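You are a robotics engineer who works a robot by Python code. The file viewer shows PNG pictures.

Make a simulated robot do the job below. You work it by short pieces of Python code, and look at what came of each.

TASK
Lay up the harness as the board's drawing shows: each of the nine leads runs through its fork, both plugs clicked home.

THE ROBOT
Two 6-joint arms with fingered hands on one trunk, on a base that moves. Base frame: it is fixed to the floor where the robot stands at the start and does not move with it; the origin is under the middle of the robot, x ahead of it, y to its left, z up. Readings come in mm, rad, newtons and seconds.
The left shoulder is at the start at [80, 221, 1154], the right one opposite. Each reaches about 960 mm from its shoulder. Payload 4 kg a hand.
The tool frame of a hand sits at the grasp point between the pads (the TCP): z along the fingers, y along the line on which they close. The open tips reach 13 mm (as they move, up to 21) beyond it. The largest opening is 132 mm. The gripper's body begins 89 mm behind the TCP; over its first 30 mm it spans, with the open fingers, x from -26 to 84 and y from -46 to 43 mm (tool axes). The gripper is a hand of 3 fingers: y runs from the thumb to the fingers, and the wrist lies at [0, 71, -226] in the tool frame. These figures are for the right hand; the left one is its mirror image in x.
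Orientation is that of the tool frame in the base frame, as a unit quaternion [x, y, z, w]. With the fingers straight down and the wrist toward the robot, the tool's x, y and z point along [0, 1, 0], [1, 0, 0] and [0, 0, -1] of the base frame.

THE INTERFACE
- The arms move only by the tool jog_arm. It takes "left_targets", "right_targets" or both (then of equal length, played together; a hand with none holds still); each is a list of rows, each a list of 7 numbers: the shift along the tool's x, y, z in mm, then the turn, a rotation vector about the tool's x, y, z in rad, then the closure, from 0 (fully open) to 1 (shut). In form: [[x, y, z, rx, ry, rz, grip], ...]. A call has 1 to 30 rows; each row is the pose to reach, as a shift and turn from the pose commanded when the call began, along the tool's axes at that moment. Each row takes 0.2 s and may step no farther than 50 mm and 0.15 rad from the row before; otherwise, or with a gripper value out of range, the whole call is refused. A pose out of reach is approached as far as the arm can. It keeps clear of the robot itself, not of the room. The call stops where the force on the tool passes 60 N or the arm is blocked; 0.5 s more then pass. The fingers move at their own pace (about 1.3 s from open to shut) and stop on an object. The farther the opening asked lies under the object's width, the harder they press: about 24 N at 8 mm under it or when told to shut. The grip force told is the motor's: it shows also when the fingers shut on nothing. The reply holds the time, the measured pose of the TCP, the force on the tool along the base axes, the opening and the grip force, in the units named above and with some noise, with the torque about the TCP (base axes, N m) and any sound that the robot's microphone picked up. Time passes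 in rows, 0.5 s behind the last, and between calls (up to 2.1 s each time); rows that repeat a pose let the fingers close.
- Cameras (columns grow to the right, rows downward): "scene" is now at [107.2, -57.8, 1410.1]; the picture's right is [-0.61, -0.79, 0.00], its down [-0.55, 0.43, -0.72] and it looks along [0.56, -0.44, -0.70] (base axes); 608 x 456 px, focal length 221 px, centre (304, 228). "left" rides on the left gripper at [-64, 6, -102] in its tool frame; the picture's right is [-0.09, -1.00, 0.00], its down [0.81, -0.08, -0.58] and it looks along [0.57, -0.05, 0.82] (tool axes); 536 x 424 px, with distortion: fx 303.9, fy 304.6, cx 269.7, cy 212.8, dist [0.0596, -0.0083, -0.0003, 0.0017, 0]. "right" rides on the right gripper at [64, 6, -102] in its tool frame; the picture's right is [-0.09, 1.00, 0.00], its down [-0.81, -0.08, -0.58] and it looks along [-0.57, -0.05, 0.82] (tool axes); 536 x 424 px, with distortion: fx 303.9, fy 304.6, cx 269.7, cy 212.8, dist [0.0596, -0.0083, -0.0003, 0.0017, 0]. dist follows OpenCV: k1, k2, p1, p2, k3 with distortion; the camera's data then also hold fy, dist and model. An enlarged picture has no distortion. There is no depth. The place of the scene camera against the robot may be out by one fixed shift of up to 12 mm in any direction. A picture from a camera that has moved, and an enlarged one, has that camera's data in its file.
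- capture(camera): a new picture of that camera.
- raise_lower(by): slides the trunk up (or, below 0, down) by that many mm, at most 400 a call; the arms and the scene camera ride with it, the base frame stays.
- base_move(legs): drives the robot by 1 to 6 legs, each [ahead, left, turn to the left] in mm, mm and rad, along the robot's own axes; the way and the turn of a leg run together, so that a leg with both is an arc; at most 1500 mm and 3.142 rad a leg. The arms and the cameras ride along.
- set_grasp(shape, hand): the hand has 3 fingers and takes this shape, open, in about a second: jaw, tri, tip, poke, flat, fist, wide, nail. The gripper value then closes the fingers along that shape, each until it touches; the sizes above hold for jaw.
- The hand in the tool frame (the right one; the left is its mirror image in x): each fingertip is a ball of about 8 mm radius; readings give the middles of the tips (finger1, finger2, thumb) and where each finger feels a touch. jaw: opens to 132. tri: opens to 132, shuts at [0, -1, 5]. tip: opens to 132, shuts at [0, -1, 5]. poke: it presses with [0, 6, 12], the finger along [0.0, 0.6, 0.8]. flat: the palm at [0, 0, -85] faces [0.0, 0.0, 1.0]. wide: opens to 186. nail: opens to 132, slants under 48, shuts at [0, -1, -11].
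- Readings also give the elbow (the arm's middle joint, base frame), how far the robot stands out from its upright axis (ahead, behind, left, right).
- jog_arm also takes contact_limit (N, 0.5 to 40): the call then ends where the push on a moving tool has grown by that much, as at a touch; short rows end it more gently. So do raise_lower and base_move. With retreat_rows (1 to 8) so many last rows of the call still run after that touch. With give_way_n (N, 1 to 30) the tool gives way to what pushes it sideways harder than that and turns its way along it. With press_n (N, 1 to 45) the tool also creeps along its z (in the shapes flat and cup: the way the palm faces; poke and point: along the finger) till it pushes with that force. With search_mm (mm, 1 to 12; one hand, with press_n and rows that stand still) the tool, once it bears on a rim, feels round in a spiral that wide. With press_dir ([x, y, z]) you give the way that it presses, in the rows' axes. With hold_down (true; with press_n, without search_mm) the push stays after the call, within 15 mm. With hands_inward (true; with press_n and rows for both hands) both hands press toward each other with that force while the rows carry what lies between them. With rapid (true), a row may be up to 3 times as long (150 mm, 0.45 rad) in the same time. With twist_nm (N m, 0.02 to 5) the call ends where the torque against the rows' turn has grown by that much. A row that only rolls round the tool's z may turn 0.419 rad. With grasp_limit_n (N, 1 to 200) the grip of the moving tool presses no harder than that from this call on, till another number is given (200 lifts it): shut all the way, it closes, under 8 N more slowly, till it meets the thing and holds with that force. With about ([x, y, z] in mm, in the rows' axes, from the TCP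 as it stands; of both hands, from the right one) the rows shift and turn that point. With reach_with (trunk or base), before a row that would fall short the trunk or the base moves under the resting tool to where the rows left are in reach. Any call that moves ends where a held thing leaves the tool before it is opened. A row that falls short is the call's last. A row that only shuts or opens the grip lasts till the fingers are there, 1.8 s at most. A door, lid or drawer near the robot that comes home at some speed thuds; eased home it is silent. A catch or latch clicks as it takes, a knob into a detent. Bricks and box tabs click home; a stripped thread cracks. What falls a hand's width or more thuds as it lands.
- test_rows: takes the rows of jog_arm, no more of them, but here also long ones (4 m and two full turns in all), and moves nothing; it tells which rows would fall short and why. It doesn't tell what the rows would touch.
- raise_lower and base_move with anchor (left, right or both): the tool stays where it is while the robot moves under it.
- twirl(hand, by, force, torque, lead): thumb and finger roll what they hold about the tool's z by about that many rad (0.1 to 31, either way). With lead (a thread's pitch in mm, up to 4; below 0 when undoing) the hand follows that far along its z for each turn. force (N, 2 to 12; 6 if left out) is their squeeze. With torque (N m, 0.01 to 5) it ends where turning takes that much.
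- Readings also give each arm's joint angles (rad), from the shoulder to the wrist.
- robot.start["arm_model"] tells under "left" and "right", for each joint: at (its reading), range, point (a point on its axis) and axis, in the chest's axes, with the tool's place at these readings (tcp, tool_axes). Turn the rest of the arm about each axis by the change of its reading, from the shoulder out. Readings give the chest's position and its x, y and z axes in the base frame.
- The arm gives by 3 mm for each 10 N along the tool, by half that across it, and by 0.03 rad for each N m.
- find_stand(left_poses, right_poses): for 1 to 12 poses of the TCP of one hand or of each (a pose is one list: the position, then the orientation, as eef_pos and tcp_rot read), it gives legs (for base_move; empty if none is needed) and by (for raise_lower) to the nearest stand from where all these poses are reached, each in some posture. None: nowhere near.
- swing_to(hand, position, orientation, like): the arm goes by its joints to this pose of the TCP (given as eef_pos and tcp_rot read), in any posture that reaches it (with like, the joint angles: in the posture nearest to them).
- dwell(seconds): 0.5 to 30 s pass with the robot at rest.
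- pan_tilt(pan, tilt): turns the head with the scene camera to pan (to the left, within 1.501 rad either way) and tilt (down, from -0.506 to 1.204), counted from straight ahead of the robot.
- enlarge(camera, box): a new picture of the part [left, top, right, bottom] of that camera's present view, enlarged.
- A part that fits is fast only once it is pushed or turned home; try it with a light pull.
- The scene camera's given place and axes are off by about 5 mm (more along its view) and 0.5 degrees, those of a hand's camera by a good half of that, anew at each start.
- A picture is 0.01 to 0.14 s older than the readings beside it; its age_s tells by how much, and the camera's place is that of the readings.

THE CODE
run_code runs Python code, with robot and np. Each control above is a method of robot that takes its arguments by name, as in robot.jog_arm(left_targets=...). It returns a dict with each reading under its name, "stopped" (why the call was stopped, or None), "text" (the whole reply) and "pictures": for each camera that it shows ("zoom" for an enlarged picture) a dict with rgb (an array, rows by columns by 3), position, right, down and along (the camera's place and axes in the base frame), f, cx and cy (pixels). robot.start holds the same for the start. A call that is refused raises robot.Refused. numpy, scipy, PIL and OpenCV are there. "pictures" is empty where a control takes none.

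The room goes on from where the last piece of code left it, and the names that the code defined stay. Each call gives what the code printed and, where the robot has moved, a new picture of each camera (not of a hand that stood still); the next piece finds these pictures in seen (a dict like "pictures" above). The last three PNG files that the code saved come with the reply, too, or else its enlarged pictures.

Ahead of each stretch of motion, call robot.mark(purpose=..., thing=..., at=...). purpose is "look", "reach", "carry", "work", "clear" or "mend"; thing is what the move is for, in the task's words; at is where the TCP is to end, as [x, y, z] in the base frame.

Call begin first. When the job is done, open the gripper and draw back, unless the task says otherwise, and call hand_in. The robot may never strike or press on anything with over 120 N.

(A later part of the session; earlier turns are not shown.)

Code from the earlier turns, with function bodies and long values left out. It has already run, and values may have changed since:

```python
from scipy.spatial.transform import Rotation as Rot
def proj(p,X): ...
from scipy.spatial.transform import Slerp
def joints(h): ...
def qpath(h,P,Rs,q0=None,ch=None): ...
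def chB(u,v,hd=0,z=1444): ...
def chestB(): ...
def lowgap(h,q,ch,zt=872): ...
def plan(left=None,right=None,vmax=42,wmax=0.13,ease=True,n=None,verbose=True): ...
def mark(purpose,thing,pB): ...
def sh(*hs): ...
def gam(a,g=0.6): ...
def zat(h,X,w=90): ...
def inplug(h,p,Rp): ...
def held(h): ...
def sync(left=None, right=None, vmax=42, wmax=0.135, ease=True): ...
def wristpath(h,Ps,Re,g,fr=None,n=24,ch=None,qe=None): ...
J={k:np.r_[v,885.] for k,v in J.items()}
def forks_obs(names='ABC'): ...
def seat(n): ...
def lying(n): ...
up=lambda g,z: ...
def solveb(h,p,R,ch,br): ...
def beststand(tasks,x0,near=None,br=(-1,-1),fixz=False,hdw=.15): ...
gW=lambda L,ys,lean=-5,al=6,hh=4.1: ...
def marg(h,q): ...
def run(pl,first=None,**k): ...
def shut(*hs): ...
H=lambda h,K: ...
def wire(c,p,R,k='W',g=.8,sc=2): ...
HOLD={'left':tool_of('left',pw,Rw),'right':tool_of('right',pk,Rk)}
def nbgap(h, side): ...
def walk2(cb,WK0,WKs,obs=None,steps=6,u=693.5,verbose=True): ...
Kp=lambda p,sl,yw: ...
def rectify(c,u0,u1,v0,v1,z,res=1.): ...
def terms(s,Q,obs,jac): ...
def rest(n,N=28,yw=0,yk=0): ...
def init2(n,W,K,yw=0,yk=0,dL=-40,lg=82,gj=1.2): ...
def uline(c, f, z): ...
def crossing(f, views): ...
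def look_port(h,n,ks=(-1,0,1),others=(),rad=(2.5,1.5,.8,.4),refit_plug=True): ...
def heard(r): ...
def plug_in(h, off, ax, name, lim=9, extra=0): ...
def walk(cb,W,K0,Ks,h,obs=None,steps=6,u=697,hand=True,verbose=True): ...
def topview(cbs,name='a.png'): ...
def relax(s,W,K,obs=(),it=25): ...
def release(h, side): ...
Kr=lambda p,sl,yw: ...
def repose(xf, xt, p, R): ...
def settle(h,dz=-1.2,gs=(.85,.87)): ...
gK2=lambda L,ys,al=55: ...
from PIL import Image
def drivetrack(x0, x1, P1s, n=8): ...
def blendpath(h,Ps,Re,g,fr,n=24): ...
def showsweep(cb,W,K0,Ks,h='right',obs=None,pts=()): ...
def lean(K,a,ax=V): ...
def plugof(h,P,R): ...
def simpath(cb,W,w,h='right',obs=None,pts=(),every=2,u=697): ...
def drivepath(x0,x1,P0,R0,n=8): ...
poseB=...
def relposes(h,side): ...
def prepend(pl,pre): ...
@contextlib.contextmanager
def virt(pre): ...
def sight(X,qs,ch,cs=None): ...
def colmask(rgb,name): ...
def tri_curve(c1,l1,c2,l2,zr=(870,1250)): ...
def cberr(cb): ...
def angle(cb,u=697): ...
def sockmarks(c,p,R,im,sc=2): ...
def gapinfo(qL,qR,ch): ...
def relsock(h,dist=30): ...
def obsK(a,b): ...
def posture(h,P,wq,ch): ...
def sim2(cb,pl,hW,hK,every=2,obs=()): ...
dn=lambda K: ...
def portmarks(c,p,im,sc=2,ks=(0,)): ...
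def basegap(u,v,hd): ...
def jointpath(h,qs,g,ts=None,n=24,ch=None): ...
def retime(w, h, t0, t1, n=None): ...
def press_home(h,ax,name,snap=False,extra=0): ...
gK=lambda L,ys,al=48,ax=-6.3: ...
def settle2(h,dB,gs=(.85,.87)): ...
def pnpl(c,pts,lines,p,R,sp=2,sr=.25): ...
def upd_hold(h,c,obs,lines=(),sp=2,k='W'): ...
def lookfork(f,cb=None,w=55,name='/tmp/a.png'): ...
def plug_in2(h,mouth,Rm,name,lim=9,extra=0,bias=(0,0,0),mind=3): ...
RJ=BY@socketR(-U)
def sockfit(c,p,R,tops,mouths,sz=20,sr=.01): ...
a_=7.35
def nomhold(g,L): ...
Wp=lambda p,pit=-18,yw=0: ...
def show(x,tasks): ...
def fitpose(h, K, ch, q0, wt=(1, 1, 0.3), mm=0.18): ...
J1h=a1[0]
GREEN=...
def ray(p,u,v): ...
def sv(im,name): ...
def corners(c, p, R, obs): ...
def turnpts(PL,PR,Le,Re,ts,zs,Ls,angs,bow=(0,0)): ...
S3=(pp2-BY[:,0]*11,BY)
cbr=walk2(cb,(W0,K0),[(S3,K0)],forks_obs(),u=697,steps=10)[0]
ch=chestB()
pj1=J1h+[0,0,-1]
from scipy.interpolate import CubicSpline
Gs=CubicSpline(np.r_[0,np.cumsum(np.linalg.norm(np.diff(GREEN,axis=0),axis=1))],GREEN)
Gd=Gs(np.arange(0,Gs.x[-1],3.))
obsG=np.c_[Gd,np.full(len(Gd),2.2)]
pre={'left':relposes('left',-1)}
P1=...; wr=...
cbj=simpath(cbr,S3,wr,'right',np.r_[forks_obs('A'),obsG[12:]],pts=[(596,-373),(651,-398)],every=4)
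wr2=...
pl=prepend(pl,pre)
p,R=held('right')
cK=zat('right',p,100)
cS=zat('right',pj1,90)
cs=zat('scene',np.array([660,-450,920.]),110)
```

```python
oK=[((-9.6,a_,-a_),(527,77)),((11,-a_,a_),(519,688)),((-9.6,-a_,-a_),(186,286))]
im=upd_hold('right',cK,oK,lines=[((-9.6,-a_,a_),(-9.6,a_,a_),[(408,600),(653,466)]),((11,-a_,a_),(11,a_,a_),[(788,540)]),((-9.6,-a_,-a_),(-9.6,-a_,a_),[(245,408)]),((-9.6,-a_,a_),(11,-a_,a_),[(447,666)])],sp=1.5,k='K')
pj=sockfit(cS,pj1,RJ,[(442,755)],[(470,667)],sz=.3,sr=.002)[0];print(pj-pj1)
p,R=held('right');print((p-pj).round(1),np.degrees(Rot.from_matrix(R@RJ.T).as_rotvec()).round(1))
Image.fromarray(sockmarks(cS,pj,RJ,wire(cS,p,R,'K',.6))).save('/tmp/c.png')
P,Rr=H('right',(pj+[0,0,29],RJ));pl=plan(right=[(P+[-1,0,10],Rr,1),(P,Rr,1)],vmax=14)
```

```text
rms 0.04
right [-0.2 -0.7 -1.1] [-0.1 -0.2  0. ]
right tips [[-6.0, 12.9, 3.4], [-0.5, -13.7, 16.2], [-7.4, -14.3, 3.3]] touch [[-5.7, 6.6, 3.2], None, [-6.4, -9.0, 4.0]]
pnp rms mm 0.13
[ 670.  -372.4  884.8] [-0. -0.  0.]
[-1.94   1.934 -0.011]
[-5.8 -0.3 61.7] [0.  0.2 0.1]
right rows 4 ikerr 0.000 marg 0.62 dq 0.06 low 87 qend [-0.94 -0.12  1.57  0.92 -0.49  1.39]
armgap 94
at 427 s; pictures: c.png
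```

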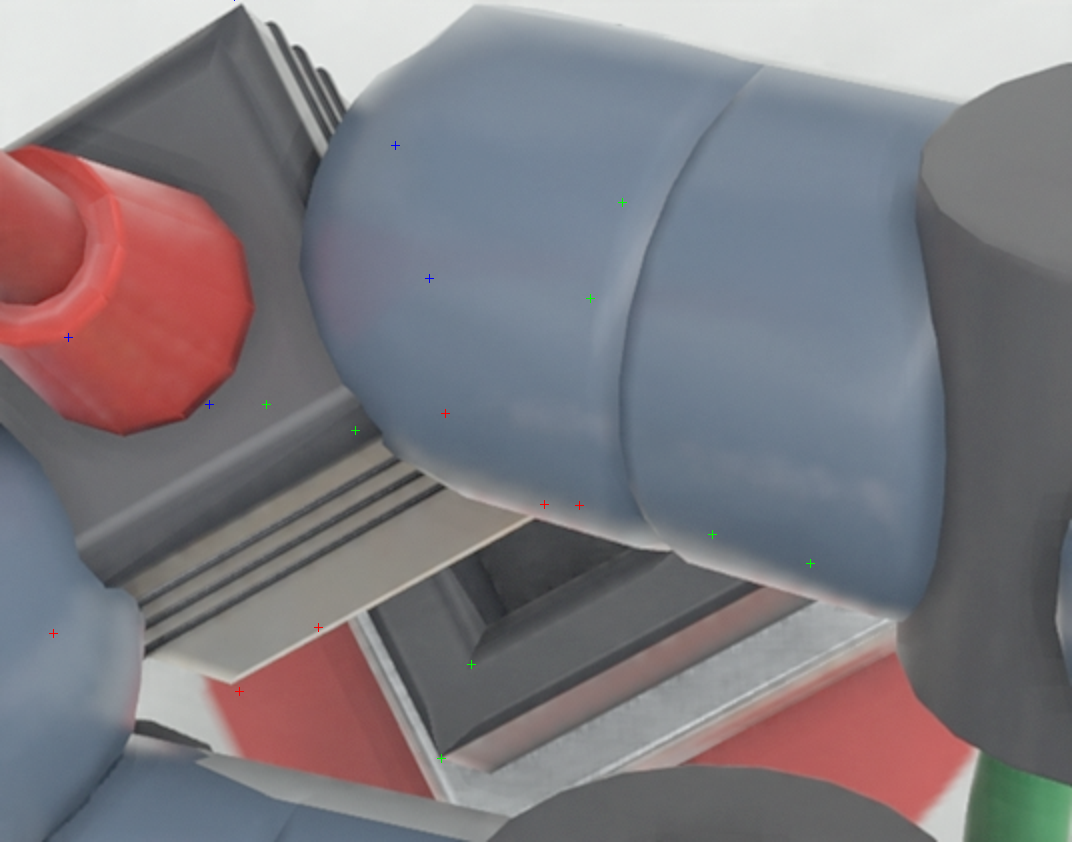

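```python
mark('carry','red lead, black plug to J1',P);r=run(pl);sh('right')
ok=plug_in2('right',pj,RJ,'red lead, black plug into J1',extra=1,mind=1.8);print(ok)
p,R=held('right');print((p-pj).round(1))
cS=zat('right',pj,130);Image.fromarray(sockmarks(cS,pj,RJ,wire(cS,p,R,'K',.6))).save('/tmp/c.png')
cs=zat('scene',np.array([680,-450,920.]),100);Image.fromarray(cs['rgb']).resize((1216,912),Image.BICUBIC).save('/tmp/a.png')
```

```text
['stops so far: 1']
t 428.4 right [ 662.5 -369.4  919.2] F [-0.  -0.5 -0.1] w 8.1 gf 24.0 tips [[11.9, 15.5, 6.0], [-12.0, -1.7, -1.2], [-0.3, -7.1, 0.9]] [('right_touch', [[9.7, 11.3, 4.8], None, [-0.1, -3.2, 2.2]])]
gap 8.3 side [ 1.3 -2.1  0. ]
['stops so far: 1', "stopped in row 6 (right hand): the force on the tool changed by as much as was asked; the commanded pose now lies on the row's line, as far along as the tool got"]
t 430.0 right [ 662.1 -367.1  913.8] F [-0.5 -1.2  2.1] w 8.7 gf 24.3 tips [[11.9, 15.5, 6.0], [-12.0, -1.7, -1.2], [-0.3, -7.1, 0.9]] [('right_touch', [[8.9, 10.3, 5.6], None, [-0.2, -3.2, 1.5]])]
depth -3.0 side [1.1 0.2 0. ]
NOT IN
False
[ 1.   0.2 23.1]
at 430 s; pictures: scene, right, c.png, a.png
```

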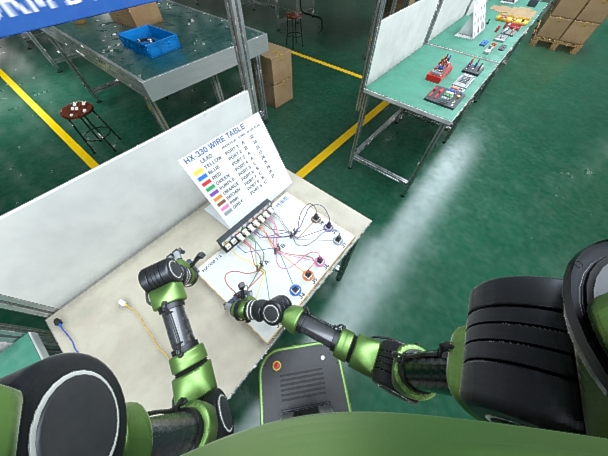

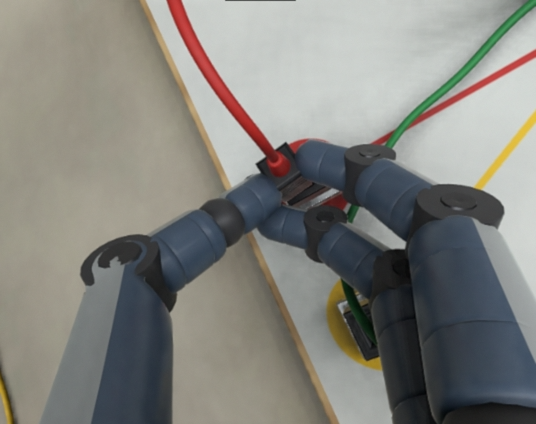

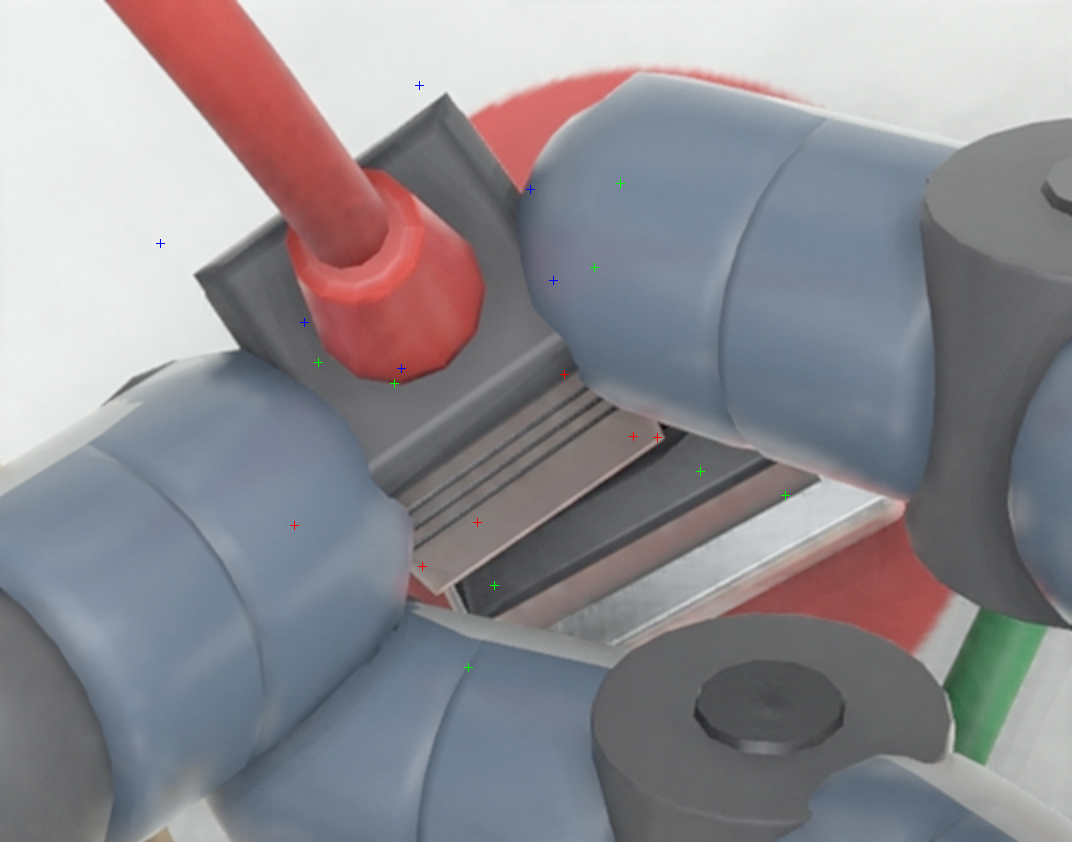

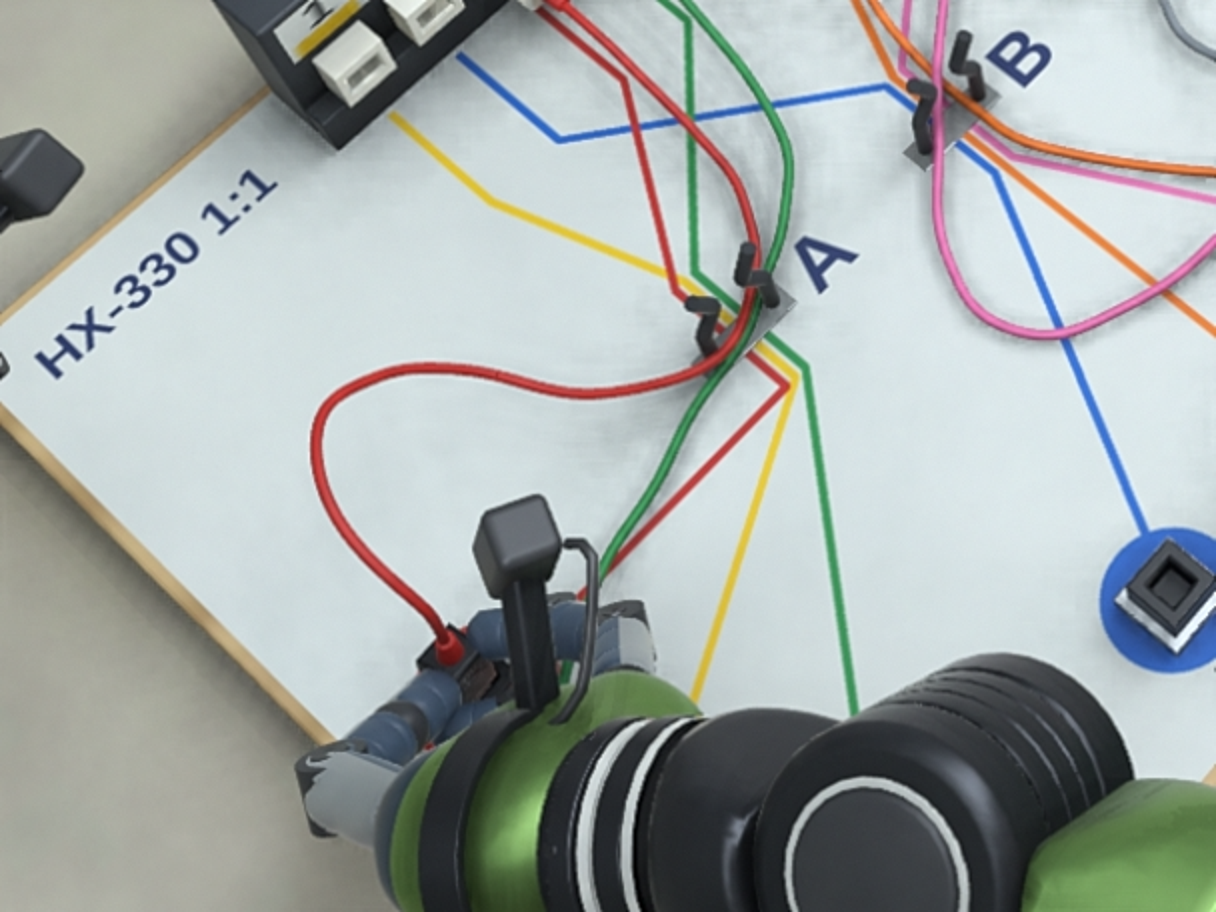

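```python
oK=[((-9.6,a_,-a_),(446,93)),((11,-a_,a_),(437,595)),((-9.6,-a_,-a_),(195,274)),((11,a_,a_),(666,437))]
im=upd_hold('right',cS,oK,lines=[((-9.6,-a_,a_),(-9.6,a_,a_),[(392,494),(572,365)]),((-9.6,-a_,-a_),(-9.6,-a_,a_),[(241,350)]),((-9.6,-a_,a_),(11,-a_,a_),[(413,570)])],sp=2.5,k='K')
for m in [(0,-10.5,10.5),(0,10.5,10.5),(0,-10.5,-10.5),(12.2,-10.5,10.5),(12.2,10.5,10.5)]: print(m,(proj(cS,pj+RJ@np.array(m))*2).round())
pjn,Rn=pnpl(cS,[],[((0,-10.5,10.5),(0,10.5,10.5),[(497,616),(772,462)]),((0,-10.5,10.5),(0,-10.5,-10.5),[(455,585),(468,612)])],pj,RJ,sp=(3,3,.3),sr=.003);print((pjn-pj).round(1))
p,R=held('right');print('tip-mouth',(p+20.1*R[:,0]-pjn).round(1),'rot',np.degrees(Rot.from_matrix(R@RJ.T).as_rotvec()).round(1))
Image.fromarray(sockmarks(cS,pjn,RJ,wire(cS,p,R,'K',.6))).save('/tmp/c.png')
c2_=zat('left',pj+[0,0,15],60);Image.fromarray(gam(c2_['rgb'],.6)).resize((1072,848),Image.BICUBIC).save('/tmp/b.png')
cs=zat('scene',pj+[0,0,15],28);Image.fromarray(gam(cs['rgb'],.6)).resize((1216,912),Image.BICUBIC).save('/tmp/a.png')
```

```text
rms 0.07
right [1.  0.5 1. ] [-8.  -1.5 -7.3]
right tips [[-7.1, 12.8, 3.8], [1.1, -14.5, 14.1], [-6.3, -13.4, 3.4]] touch [[-6.3, 6.8, 3.3], None, [-5.3, -9.9, 4.8]]
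(0, -10.5, 10.5) [468. 667.]
(0, 10.5, 10.5) [785. 495.]
(0, -10.5, -10.5) [318. 362.]
(12.2, -10.5, 10.5) [521. 678.]
(12.2, 10.5, 10.5) [817. 519.]
rms 0.07
[ 1.9 -1.5  0. ]
tip-mouth [-2.4  3.7  2.1] rot [7.5 1.  7.6]
at 430 s; pictures: c.png, b.png, a.png
```

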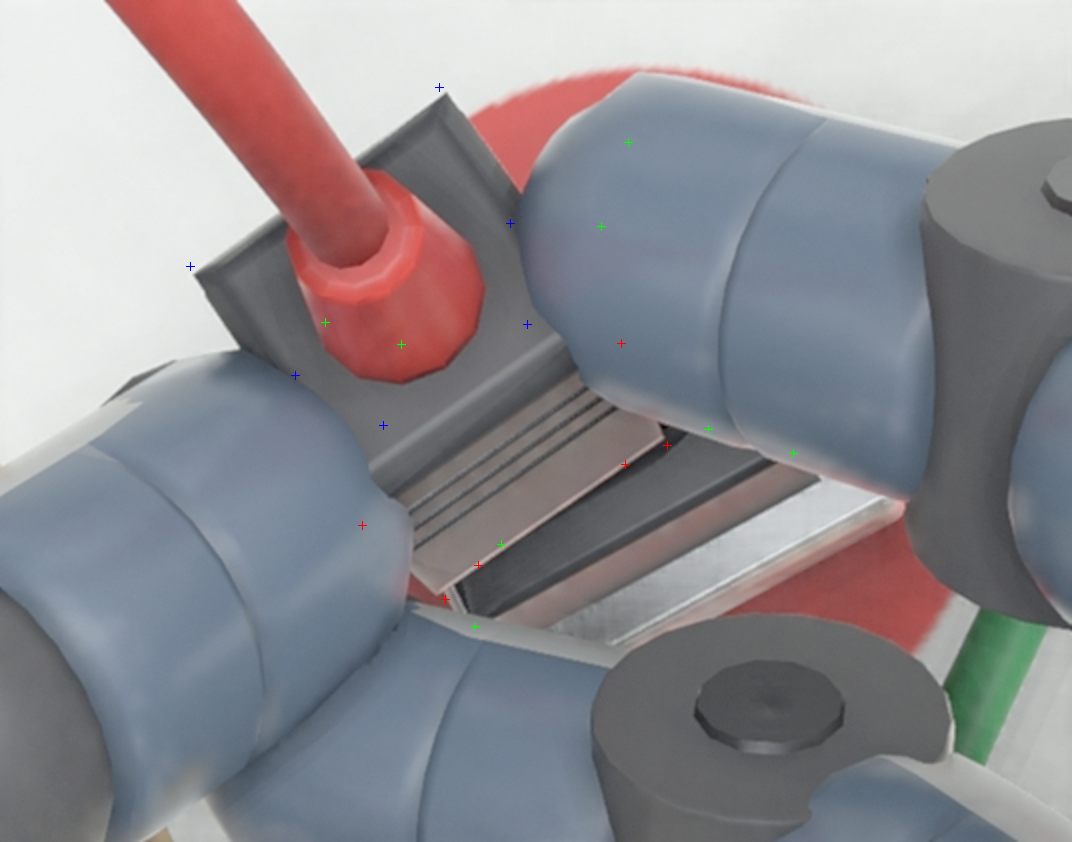

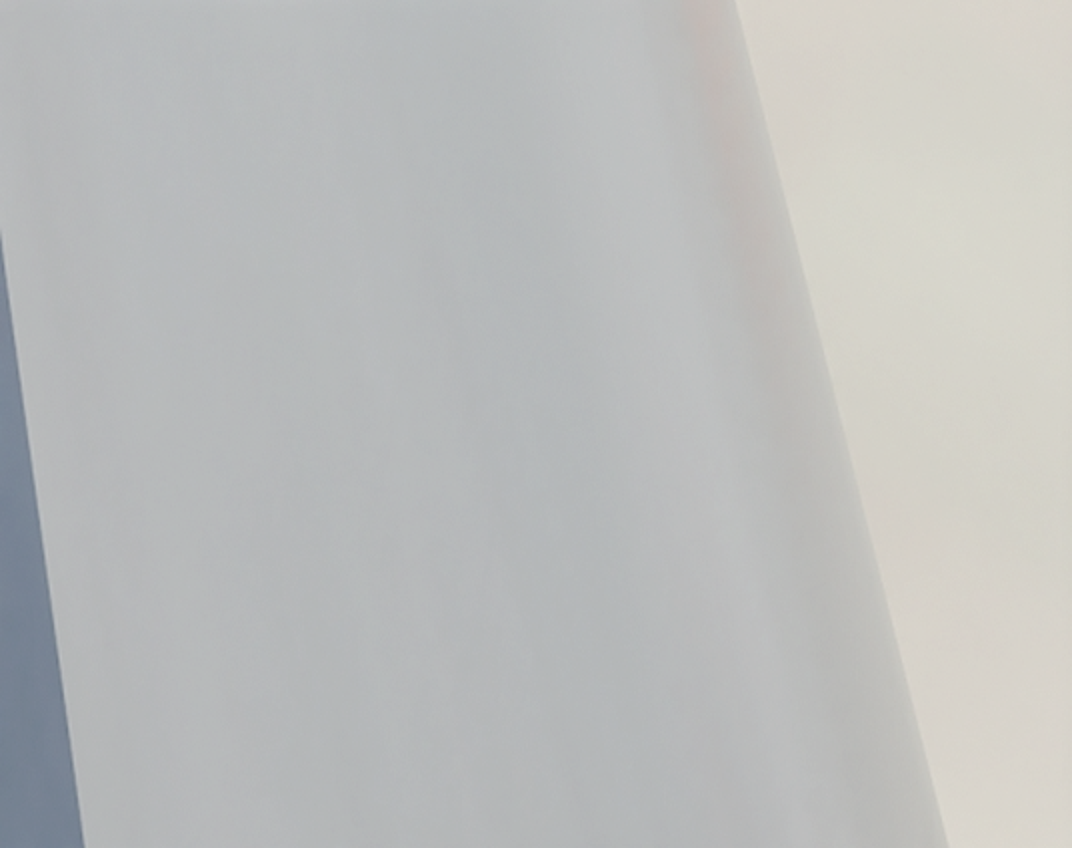

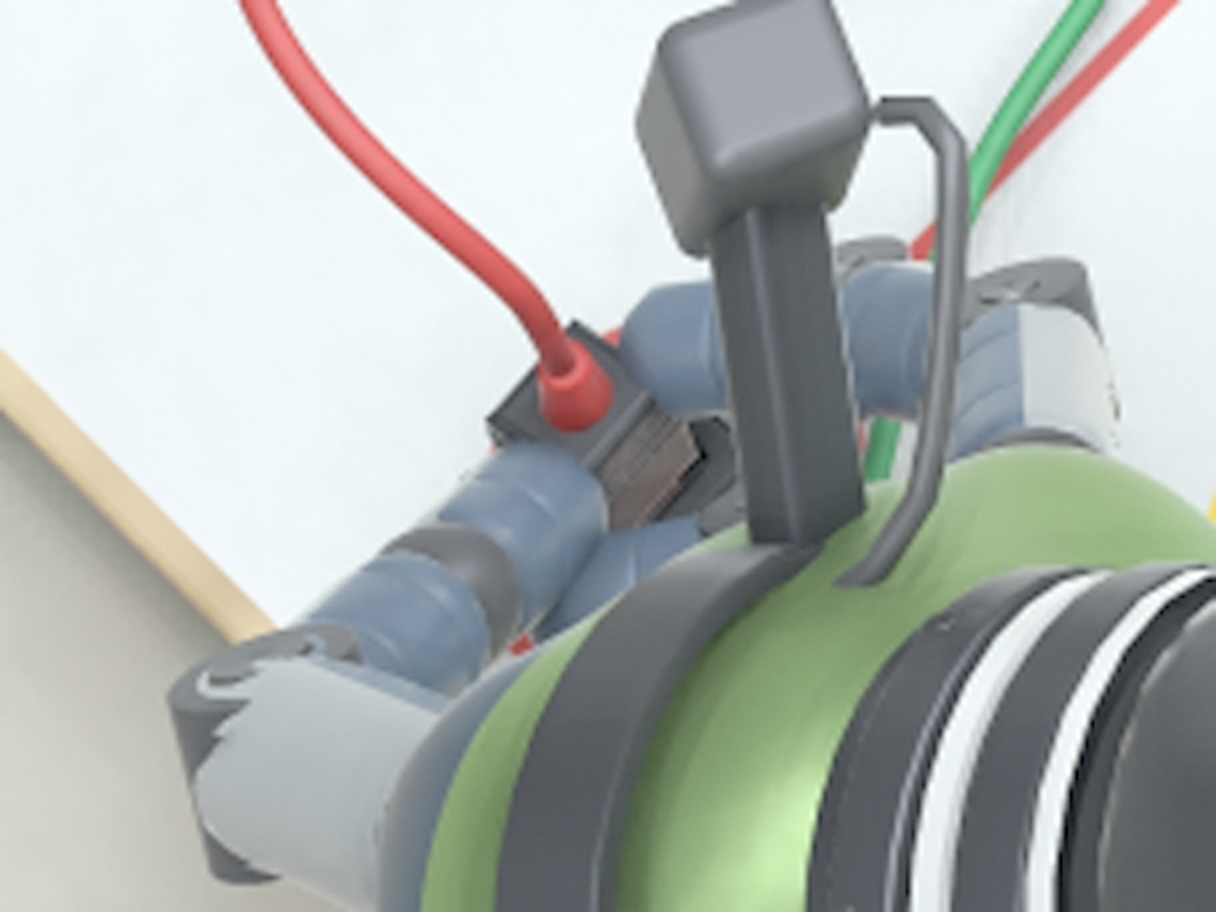

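```python
pjn,Rn=pnpl(cS,[],[((0,-10.5,10.5),(0,10.5,10.5),[(497,616),(772,462)]),((0,-10.5,10.5),(0,-10.5,-10.5),[(455,585),(468,612)])],pj+[0,0,1.3],RJ,sp=(3,3,.3),sr=.003);print(pjn.round(1))
P0,R0=poseB('right');P,Rr=H('right',(pjn+[0,0,24.5],RJ));print((P-P0).round(1))
Rm=Slerp([0,1],Rot.from_matrix([R0,Rr]))(.35).as_matrix()
pl=plan(right=[(P0+(P-P0)*.25+[0,0,3],Rm,1),(P,Rr,1)],vmax=4,wmax=.07,ease=False)
mark('mend','red lead, black plug over J1',P);r=run(pl);sh('right')
p,R=held('right');cS=zat('right',p+[0,0,-5],130);Image.fromarray(sockmarks(cS,pjn,RJ,wire(cS,p,R,'K',.6))).save('/tmp/c.png')
```

```text
rms 0.07
[ 671.6 -374.1  886.1]
[2.4 0.4 2.8]
right rows 3 ikerr 0.000 marg 0.62 dq 0.29 low 80 qend [-1.07 -0.1   1.54  0.26 -0.33  2.  ]
armgap 79
['stops so far: 1']
t 431.4 right [ 664.5 -365.6  915.1] F [0.  0.6 0.4] w 8.5 gf 24.3 tips [[11.9, 15.5, 6.0], [-12.0, -1.7, -1.2], [-0.3, -7.1, 0.9]] [('right_touch', [[9.7, 11.6, 5.2], None, [0.2, -2.8, 2.8]])]
at 431 s; pictures: scene, right, c.png
```

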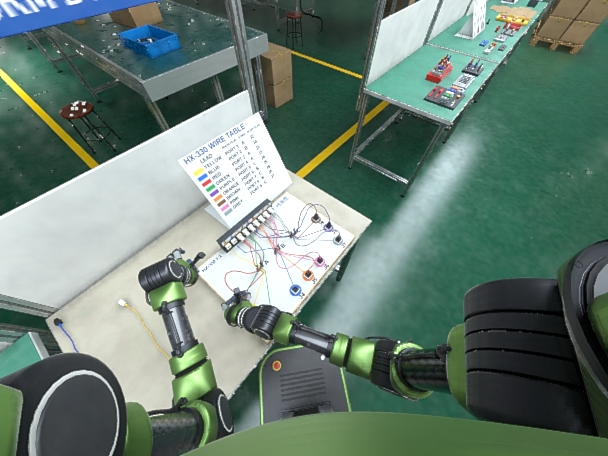

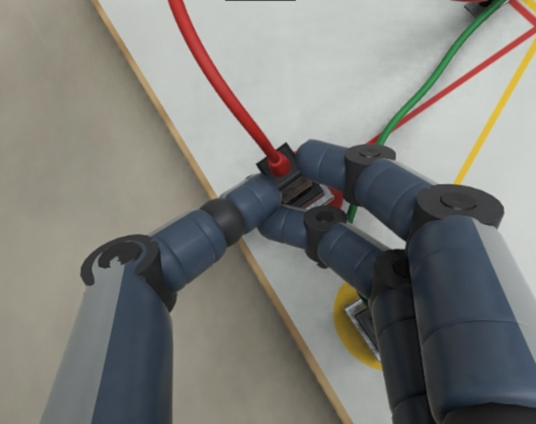

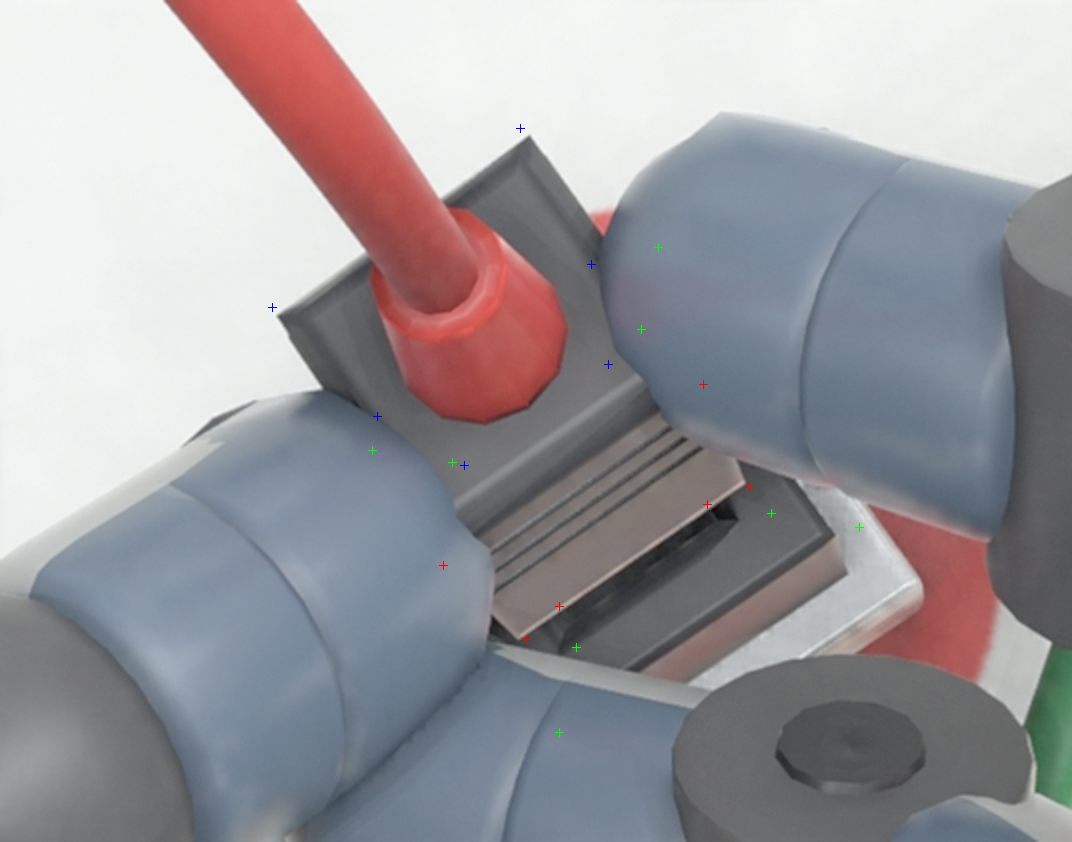

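```python
pj2_,Rn=pnpl(cS,[((0,10.5,10.5),(835,537))],[((0,-10.5,10.5),(0,10.5,10.5),[(640,668)]),((0,10.5,10.5),(0,10.5,-10.5),[(795,479)])],pjn,RJ,sp=(3,3,.3),sr=.003);print((pj2_-pjn).round(1))
p,R=held('right');print('tip-mouth',(p+20.1*R[:,0]-pj2_).round(1),'rot',np.degrees(Rot.from_matrix(R@RJ.T).as_rotvec()).round(1));inplug('right',p,R)
Image.fromarray(sockmarks(cS,pj2_,RJ,wire(cS,p,R,'K',.6))).save('/tmp/c.png')
print(joints('right'))
```

```text
rms 0.05
[ 0.4  1.4 -0. ]
tip-mouth [-0.4 -0.3  2.9] rot [0.  0.3 0. ]
right tips [[-7.1, 12.8, 3.8], [1.1, -14.5, 14.1], [-6.3, -13.4, 3.4]] touch [[-6.9, 8.2, 3.7], None, [-4.6, -9.1, 3.9]]
[-1.077 -0.099  1.545  0.244 -0.332  2.014]
at 431 s; pictures: c.png
```

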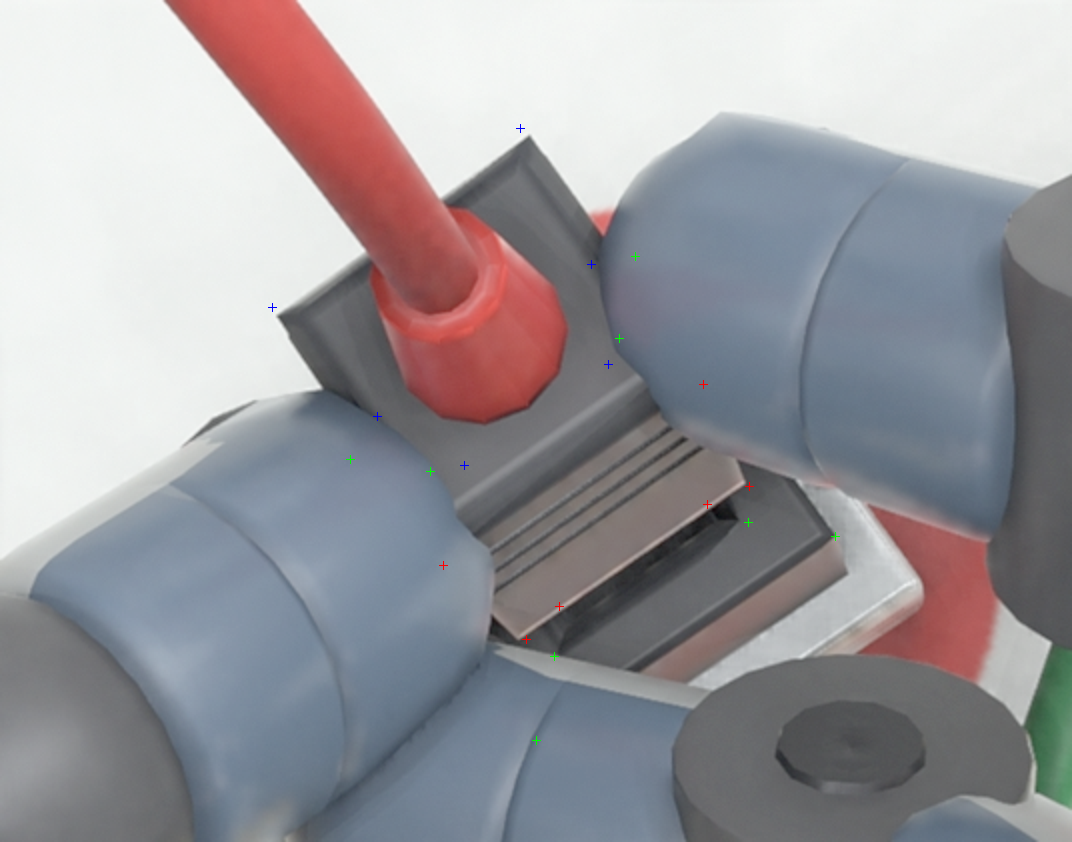

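```python
ok=plug_in2('right',pj2_,RJ,'red lead, black plug into J1',extra=1,mind=1.8);print(ok)
p,R=held('right');print((p-pj2_).round(1))
cS=zat('right',p+[0,0,-5],130);Image.fromarray(sockmarks(cS,pj2_,RJ,wire(cS,p,R,'K',.6))).save('/tmp/c.png')
```

```text
gap 2.9 side [-0.4 -0.3  0. ]
['stops so far: 1', "stopped in row 6 (right hand): the force on the tool changed by as much as was asked; the commanded pose now lies on the row's line, as far along as the tool got"]
t 433.4 right [ 663.8 -366.4  908.3] F [0.6 1.  0.7] w 8.5 gf 24.0 tips [[11.9, 15.5, 6.0], [-12.0, -1.7, -1.2], [-0.3, -7.1, 0.9]] [('right_touch', [[9.2, 10.5, 5.3], None, [0.5, -3.2, 2.0]])]
depth 3.7 side [-0.8 -1.3  0. ]
['heard: snap', 'stops so far: 1']
t 434.9 right [ 663.8 -365.8  901.8] F [-2.2 -1.5 14.4] w 8.7 gf 24.2 tips [[11.9, 15.5, 6.0], [-12.0, -1.7, -1.2], [-0.3, -7.1, 0.9]] [('right_touch', [[9.5, 10.9, 5.0], None, [0.9, -1.7, 2.0]])]
went 6.5
['stops so far: 1']
t 435.7 right [ 664.1 -366.6  903.4] F [ 0.4 -0.2 -6.5] w 8.3 gf 23.4 tips [[12.1, 15.5, 6.0], [-12.0, -1.7, -1.2], [-0.3, -7.1, 0.9]] [('right_touch', [[9.4, 10.3, 5.0], None, [-0.3, -3.9, 1.6]])]
pull 6.5 N, moved -1.6
True
[-0.7 -1.3 11.3]
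at 436 s; pictures: scene, right, c.png
```

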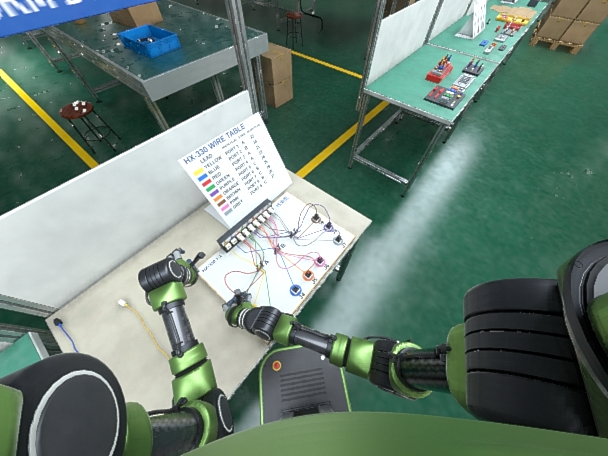

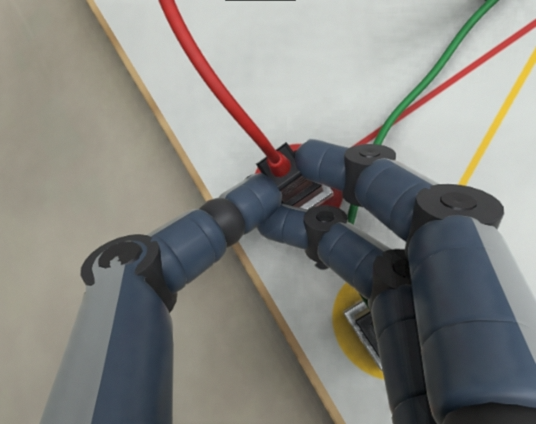

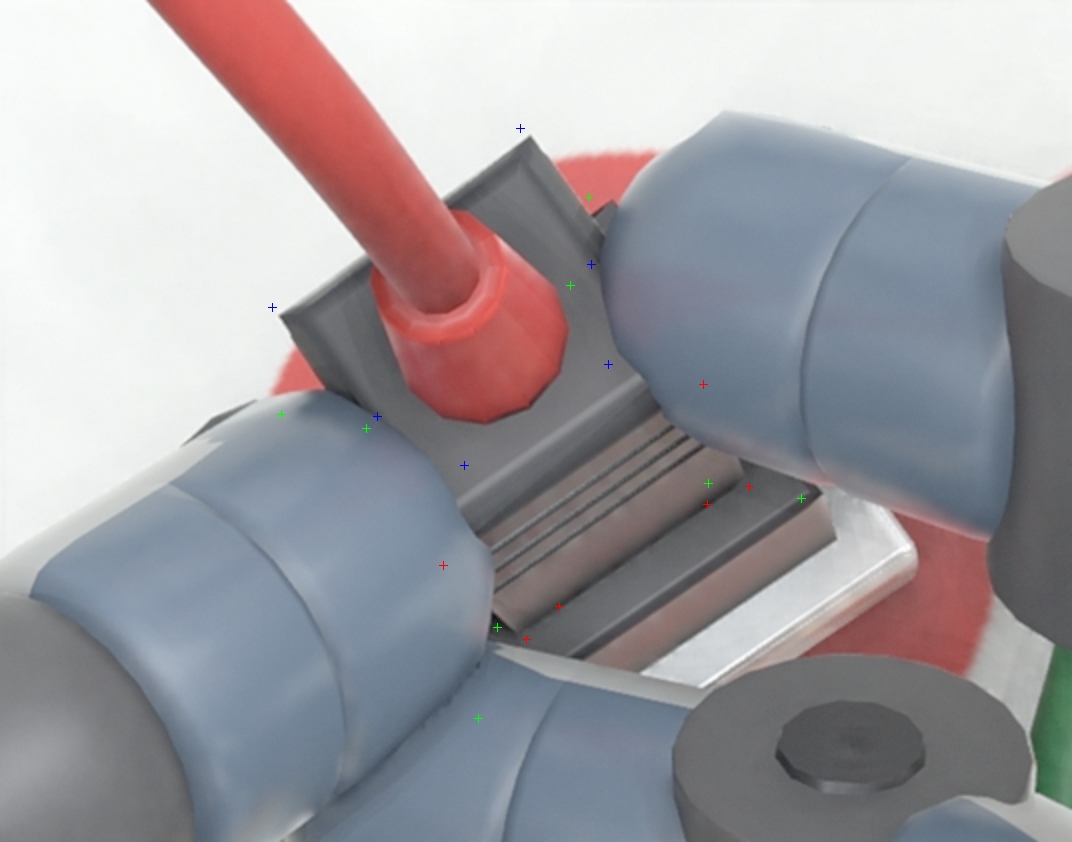

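```python
HOLDr=dict(HOLD);J1h=pj2_.copy()
LWb=lying('blueW');LKb=lying('blueK');glb=gW(LWb,-1);grb=gK(LKb,1,46,-5.6)
tpb=[dict(left=glb,right=grb),dict(left=up(glb,50),right=up(grb,50))]
xs={}
for z in(1476,1500,1522):
    xs[z]=beststand(tpb,[295,-118,1.11,z],near=[253,-271,-.73,z],fixz=True,hdw=.1)
x=beststand(tpb,[400,-180,.3,1450],near=[253,-271,-.73,1500],hdw=.1)
x=beststand(tpb,[330,0,1.5,1450],near=[253,-271,-.73,1500],hdw=.1)
```

```text
stand [ 303.41 -127.53    1.04 1476.  ] marg 0.02 gap 50 basegap 40
    {'left': [-0.85, 0.41, 1.11, 0.56, -1.86, 1.27], 'right': [0.37, 0.69, 0.47, -0.81, -1.35, 0.01]}
    {'left': [-0.85, 0.4, 1.27, 0.59, -1.99, 1.36], 'right': [0.37, 0.58, 0.84, -0.79, -1.53, -0.17]}
stand [ 302.37 -112.85    1.11 1500.  ] marg 0.03 gap 42 basegap 34
    {'left': [-0.93, 0.48, 0.94, 0.55, -1.76, 1.23], 'right': [0.49, 0.65, 0.48, -0.83, -1.3, 0.01]}
    {'left': [-0.93, 0.44, 1.14, 0.57, -1.9, 1.32], 'right': [0.49, 0.52, 0.86, -0.79, -1.47, -0.18]}
stand [ 297.5  -115.57    1.1  1522.  ] marg -0.00 gap 52 basegap 38
    {'left': [-0.92, 0.52, 0.79, 0.54, -1.68, 1.17], 'right': [0.49, 0.58, 0.57, -0.81, -1.3, -0.02]}
    {'left': [-0.92, 0.47, 1.03, 0.56, -1.84, 1.27], 'right': [0.48, 0.59, 0.67, -0.8, -1.39, -0.09]}
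stand [ 352.13 -195.05    0.65 1464.71] marg -0.67 gap 103 basegap 40
    {'left': [-0.35, 0.07, 1.61, 0.56, -2.01, 1.26], 'right': [-0.2, 0.79, 0.43, -0.7, -1.5, 0.08]}
    {'left': [-0.34, 0.08, 1.75, 0.61, -2.01, 1.35], 'right': [-0.21, 0.85, 0.43, -0.72, -1.55, 0.05]}
stand [ 161.73   68.92    1.94 1431.84] marg -1.40 gap 24 basegap 40
    {'left': [-1.82, 1.13, 0.03, 0.51, -1.49, 1.14], 'right': [1.87, 0.81, 0.43, -0.77, -0.87, -0.62]}
    {'left': [-1.82, 1.18, 0.03, 0.51, -1.55, 1.16], 'right': [1.87, 0.93, 0.32, -0.82, -0.9, -0.57]}
at 436 s; pictures: none, as the robot has not moved
```

```python
def det(x,tasks):
    c_=chB(*x)
    for t in tasks:
        o={}
        for h,(p,R) in t.items():
            q,e=solveb(h,p,R,c_,-1);o[h]=q;print('  ',h,q.round(2),'e %.4f m %.2f low %.0f'%(e,marg(h,q),lowgap(h,q,c_,850)),end='')
        print('  gap',gapinfo(o['left'],o['right'],c_) if len(o)==2 else '')
for al in(46,49):
    grb=gK(LKb,1,al,-5.6)
    for x in([297,-116,1.10,1522],[297,-116,1.10,1495],[295,-118,1.11,1476]):
        print(al,x,round(basegap(*x[:3])));det(x,[dict(left=glb,right=grb),dict(left=up(glb,20),right=up(grb,20))])
HOLD['left']=HOLDr['left'];HOLD['right']=nomhold(gK(LKb,1,48,-5.6),LKb)
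J4h=J[4]+[2.5,-.5,.5]
for xl in([230,-370,-.65,1495],[200,-420,-.5,1495],[240,-330,-.8,1495],[170,-500,-.3,1495]):
    print(xl,round(basegap(*xl[:3])));c_=chB(*xl)
    for W_,K_ in((Wp([808,-618,1075],-25),Kp([440,-560,1090],45,-10)),(Wp([808,-620,975],-20),Kp([440,-555,1010],50,-10)),(seat(2),Kp([470,-550,1000],55,-10))):
        a=fitpose('left',W_,c_,[-.3,.3,1.4,-.5,-1.8,-.8],wt=(.6,1,.3) if W_[0][2]>950 else(5,5,5));b=fitpose('right',K_,c_,[-.5,-.3,2.3,.6,-1.5,2],wt=(1,1,.3));print('   gap',gapinfo(a[0],b[0],c_))
    fitpose('right',(J4h+[0,0,11],RJ),c_,[-.9,-.1,1.5,1,-.4,1.2],wt=(5,5,5))
HOLD.update(HOLDr)
```

```text
46 [297, -116, 1.1, 1522] 39
   left [-0.92  0.52  0.79  0.54 -1.68  1.17] e 0.0001 m 0.33 low 84   right [ 0.48  0.59  0.56 -0.81 -1.3  -0.02] e 0.0434 m 0.11 low 40  gap (62, 3, 1)
   left [-0.92  0.5   0.9   0.55 -1.75  1.21] e 0.0000 m 0.26 low 104   right [ 0.48  0.78  0.21 -0.86 -1.21  0.12] e 0.0014 m -0.24 low 46  gap (79, 3, 1)
46 [297, -116, 1.1, 1495] 39
   left [-0.92  0.49  0.93  0.55 -1.77  1.23] e 0.0000 m 0.24 low 84   right [ 0.48  0.69  0.42 -0.83 -1.28  0.02] e 0.0001 m -0.03 low 26  gap (66, 3, 1)
   left [-0.92  0.47  1.02  0.56 -1.83  1.27] e 0.0000 m 0.18 low 104   right [ 0.48  0.6   0.64 -0.81 -1.38 -0.08] e 0.0001 m 0.19 low 46  gap (54, 3, 1)
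46 [295, -118, 1.11, 1476] 41
   left [-0.93  0.49  0.99  0.55 -1.82  1.25] e 0.0000 m 0.19 low 84   right [ 0.49  0.61  0.62 -0.81 -1.37 -0.07] e 0.0001 m 0.17 low 26  gap (54, 3, 1)
   left [-0.93  0.48  1.07  0.56 -1.88  1.29] e 0.0000 m 0.13 low 104   right [ 0.49  0.57  0.76 -0.8  -1.44 -0.14] e 0.0000 m 0.31 low 46  gap (46, 3, 1)
49 [297, -116, 1.1, 1522] 39
   left [-0.92  0.52  0.79  0.54 -1.68  1.17] e 0.0001 m 0.33 low 84   right [ 0.47  0.91  0.03 -0.97 -1.05  0.35] e 0.0382 m -0.42 low 78  gap (116, 3, 1)
   left [-0.92  0.5   0.9   0.55 -1.75  1.21] e 0.0000 m 0.26 low 104   right [ 0.47  0.73  0.28 -0.89 -1.21  0.15] e 0.0001 m -0.17 low 40  gap (68, 3, 1)
49 [297, -116, 1.1, 1495] 39
   left [-0.92  0.49  0.93  0.55 -1.77  1.23] e 0.0000 m 0.24 low 84   right [ 0.47  0.66  0.45 -0.87 -1.27  0.07] e 0.0001 m -0.00 low 20  gap (58, 3, 1)
   left [-0.92  0.47  1.02  0.56 -1.83  1.27] e 0.0000 m 0.18 low 104   right [ 0.47  0.58  0.65 -0.84 -1.36 -0.03] e 0.0001 m 0.20 low 40  gap (48, 3, 1)
49 [295, -118, 1.11, 1476] 41
   left [-0.93  0.49  0.99  0.55 -1.82  1.25] e 0.0000 m 0.19 low 84   right [ 0.48  0.59  0.63 -0.84 -1.35 -0.02] e 0.0001 m 0.18 low 20  gap (48, 3, 1)
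   left [-0.93  0.48  1.07  0.56 -1.88  1.29] e 0.0000 m 0.13 low 104   right [ 0.48  0.55  0.77 -0.83 -1.41 -0.09] e 0.0000 m 0.32 low 40  gap (41, 3, 1)
[230, -370, -0.65, 1495] 164
left [-0.12  0.18  1.95 -0.32 -1.83 -1.13] m 0.18 [ 808. -618. 1075.] nose [0.87 0.01 0.49] top [-0.47  0.33  0.82]
right [-0.14 -0.26  2.39  1.23 -1.83  2.23] m 0.18 [ 440. -560. 1090.] nose [-0.58  0.44 -0.68] top [-0.8  -0.16  0.58]
   gap (145, 1, 6)
left [-0.15  0.25  1.62 -0.37 -1.83 -1.04] m 0.18 [ 808. -620.  975.] nose [ 0.93 -0.    0.37] top [-0.36  0.14  0.92]
right [-0.57 -0.35  2.37  0.61 -1.61  2.19] m 0.20 [ 440. -555. 1010.] nose [-0.63  0.11 -0.77] top [-0.75  0.13  0.64]
   gap (103, 1, 4)
left [ 0.11  0.39  1.23 -0.27 -1.83 -1.3 ] m 0.18 [ 847. -523.  899.] nose [ 1.   -0.03  0.03] top [-0.03  0.03  1.  ]
right [-0.61 -0.33  2.31  0.58 -1.49  2.15] m 0.25 [ 470. -550. 1000.] nose [-0.56  0.1  -0.82] top [-0.81  0.14  0.57]
   gap (143, 1, 4)
right [-0.61 -0.51  1.9   1.14 -0.74  1.03] m 0.62 [ 521. -537.  896.] nose [-0.  0. -1.] top [-1.    0.01  0.  ]
[200, -420, -0.5, 1495] 216
left [-0.18  0.27  1.85 -0.35 -1.83 -1.21] m 0.18 [ 808. -618. 1075.] nose [0.87 0.01 0.49] top [-0.47  0.27  0.84]
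right [-0.26 -0.22  2.39  1.15 -1.83  2.29] m 0.18 [ 440. -560. 1090.] nose [-0.68  0.28 -0.68] top [-0.73 -0.28  0.62]
   gap (112, 1, 6)
left [-0.22  0.35  1.49 -0.42 -1.83 -1.11] m 0.18 [ 808. -620.  975.] nose [ 0.93 -0.    0.35] top [-0.35  0.06  0.93]
right [-0.67 -0.35  2.37  0.49 -1.49  2.39] m 0.20 [ 440. -555. 1010.] nose [-0.63  0.11 -0.77] top [-0.75  0.13  0.64]
   gap (71, 1, 4)
left [ 0.04  0.53  0.99 -0.3  -1.77 -1.34] m 0.23 [ 847. -523.  899.] nose [ 1.   -0.01  0.  ] top [ 0. -0.  1.]
right [-0.7  -0.33  2.31  0.46 -1.38  2.34] m 0.25 [ 470. -550. 1000.] nose [-0.56  0.1  -0.82] top [-0.81  0.14  0.57]
   gap (122, 1, 4)
right [-0.78 -0.5   1.9   0.97 -0.47  1.31] m 0.65 [ 521. -537.  896.] nose [-0.  0. -1.] top [-1.    0.01  0.  ]
[240, -330, -0.8, 1495] 133
left [-0.02  0.14  2.   -0.32 -1.83 -1.09] m 0.18 [ 808. -618. 1075.] nose [0.87 0.01 0.49] top [-0.46  0.36  0.81]
right [-0.23 -0.2   2.39  1.11 -1.83  2.23] m 0.18 [ 440. -560. 1090.] nose [-0.52  0.43 -0.74] top [-0.81  0.01  0.58]
   gap (156, 1, 6)
left [-0.05  0.2   1.68 -0.36 -1.83 -0.99] m 0.18 [ 808. -620.  975.] nose [ 0.93 -0.    0.37] top [-0.37  0.17  0.91]
right [-0.53 -0.25  2.3   0.68 -1.73  2.07] m 0.27 [ 440. -555. 1010.] nose [-0.63  0.11 -0.77] top [-0.75  0.13  0.64]
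   gap (119, 1, 4)
left [ 0.22  0.3   1.35 -0.25 -1.83 -1.28] m 0.17 [ 848. -523.  898.] nose [ 1.   -0.04  0.06] top [-0.06  0.07  1.  ]
right [-0.57 -0.25  2.25  0.66 -1.61  2.02] m 0.32 [ 470. -550. 1000.] nose [-0.56  0.1  -0.82] top [-0.81  0.14  0.57]
   gap (156, 1, 4)
right [-0.51 -0.43  1.85  1.16 -0.98  0.93] m 0.56 [ 521. -537.  897.] nose [ 0. -0. -1.] top [-1.    0.01 -0.  ]
[170, -500, -0.3, 1495] 256
left [-0.25  0.37  1.72 -0.39 -1.83 -1.33] m 0.18 [ 808. -618. 1075.] nose [ 0.88 -0.    0.48] top [-0.47  0.17  0.87]
right [-0.45 -0.16  2.39  0.96 -1.77  2.47] m 0.18 [ 440. -560. 1090.] nose [-0.75  0.11 -0.65] top [-0.65 -0.31  0.7 ]
   gap (59, 1, 6)
left [-0.29  0.44  1.35 -0.45 -1.78 -1.21] m 0.23 [ 808. -620.  975.] nose [ 0.94 -0.    0.34] top [-0.34  0.    0.94]
right [-0.82 -0.31  2.34  0.3  -1.38  2.68] m 0.22 [ 440. -555. 1010.] nose [-0.63  0.11 -0.77] top [-0.75  0.13  0.64]
   gap (27, 1, 4)
left [-0.04  0.71  0.68 -0.32 -1.61 -1.41] m 0.23 [ 847. -523.  899.] nose [ 1.   -0.01  0.  ] top [0. 0. 1.]
right [-0.83 -0.29  2.28  0.25 -1.28  2.64] m 0.29 [ 470. -550. 1000.] nose [-0.56  0.1  -0.82] top [-0.81  0.14  0.57]
   gap (105, 1, 3)
right [-1.   -0.44  1.86  0.02 -0.27  2.37] m 0.63 [ 521. -537.  896.] nose [-0.  0. -1.] top [-1.    0.01  0.  ]
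at 436 s; pictures: none, as the robot has not moved
```

```python
LWy=lying('yellowW');LKy=lying('yellowK');gly=gW(LWy,-1);gry=gK(LKy,1,46,-5.6)
tpy=[dict(left=gly,right=gry),dict(left=up(gly,40),right=up(gry,40))]
for z in(1478,1520,1560):
    x=beststand(tpy,[400,-200,-.1,z],near=[230,-330,-.65,z],fixz=True,hdw=.1);det(x,tpy[:1])
```

```text
stand [ 287.39 -162.5    -0.21 1478.  ] marg 0.20 gap 0 basegap 40
    {'left': [-0.08, 0.68, 0.65, -0.64, -1.48, -1.1], 'right': [-0.79, 0.24, 1.21, 0.79, -1.48, 2.71]}
    {'left': [-0.08, 0.63, 0.87, -0.64, -1.61, -1.2], 'right': [-0.79, 0.22, 1.35, 0.79, -1.57, 2.8]}
   left [-0.08  0.68  0.65 -0.64 -1.48 -1.1 ] e 0.0000 m 0.20 low 84   right [-0.79  0.24  1.21  0.79 -1.48  2.71] e 0.0000 m 0.29 low 26  gap (27, 1, 3)
stand [ 297.86 -147.23   -0.37 1520.  ] marg 0.30 gap 7 basegap 40
    {'left': [0.07, 0.55, 0.75, -0.64, -1.46, -1.07], 'right': [-0.89, 0.34, 0.94, 0.8, -1.4, 2.55]}
    {'left': [0.07, 0.5, 0.96, -0.64, -1.58, -1.17], 'right': [-0.89, 0.29, 1.13, 0.79, -1.5, 2.65]}
   left [ 0.07  0.55  0.75 -0.64 -1.46 -1.07] e 0.0000 m 0.30 low 84   right [-0.89  0.34  0.94  0.8  -1.4   2.55] e 0.0000 m 0.45 low 26  gap (34, 1, 3)
stand [ 347.06 -170.72   -0.28 1560.  ] marg 0.30 gap 18 basegap 40
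    {'left': [-0.02, 0.47, 0.75, -0.65, -1.4, -1.03], 'right': [-0.93, 0.24, 0.95, 0.84, -1.25, 2.57]}
    {'left': [-0.02, 0.41, 0.98, -0.64, -1.53, -1.13], 'right': [-0.93, 0.18, 1.16, 0.81, -1.35, 2.69]}
   left [-0.02  0.47  0.75 -0.65 -1.4  -1.03] e 0.0000 m 0.30 low 84   right [-0.93  0.24  0.95  0.84 -1.25  2.57] e 0.0000 m 0.43 low 26  gap (48, 1, 3)
at 436 s; pictures: none, as the robot has not moved
```

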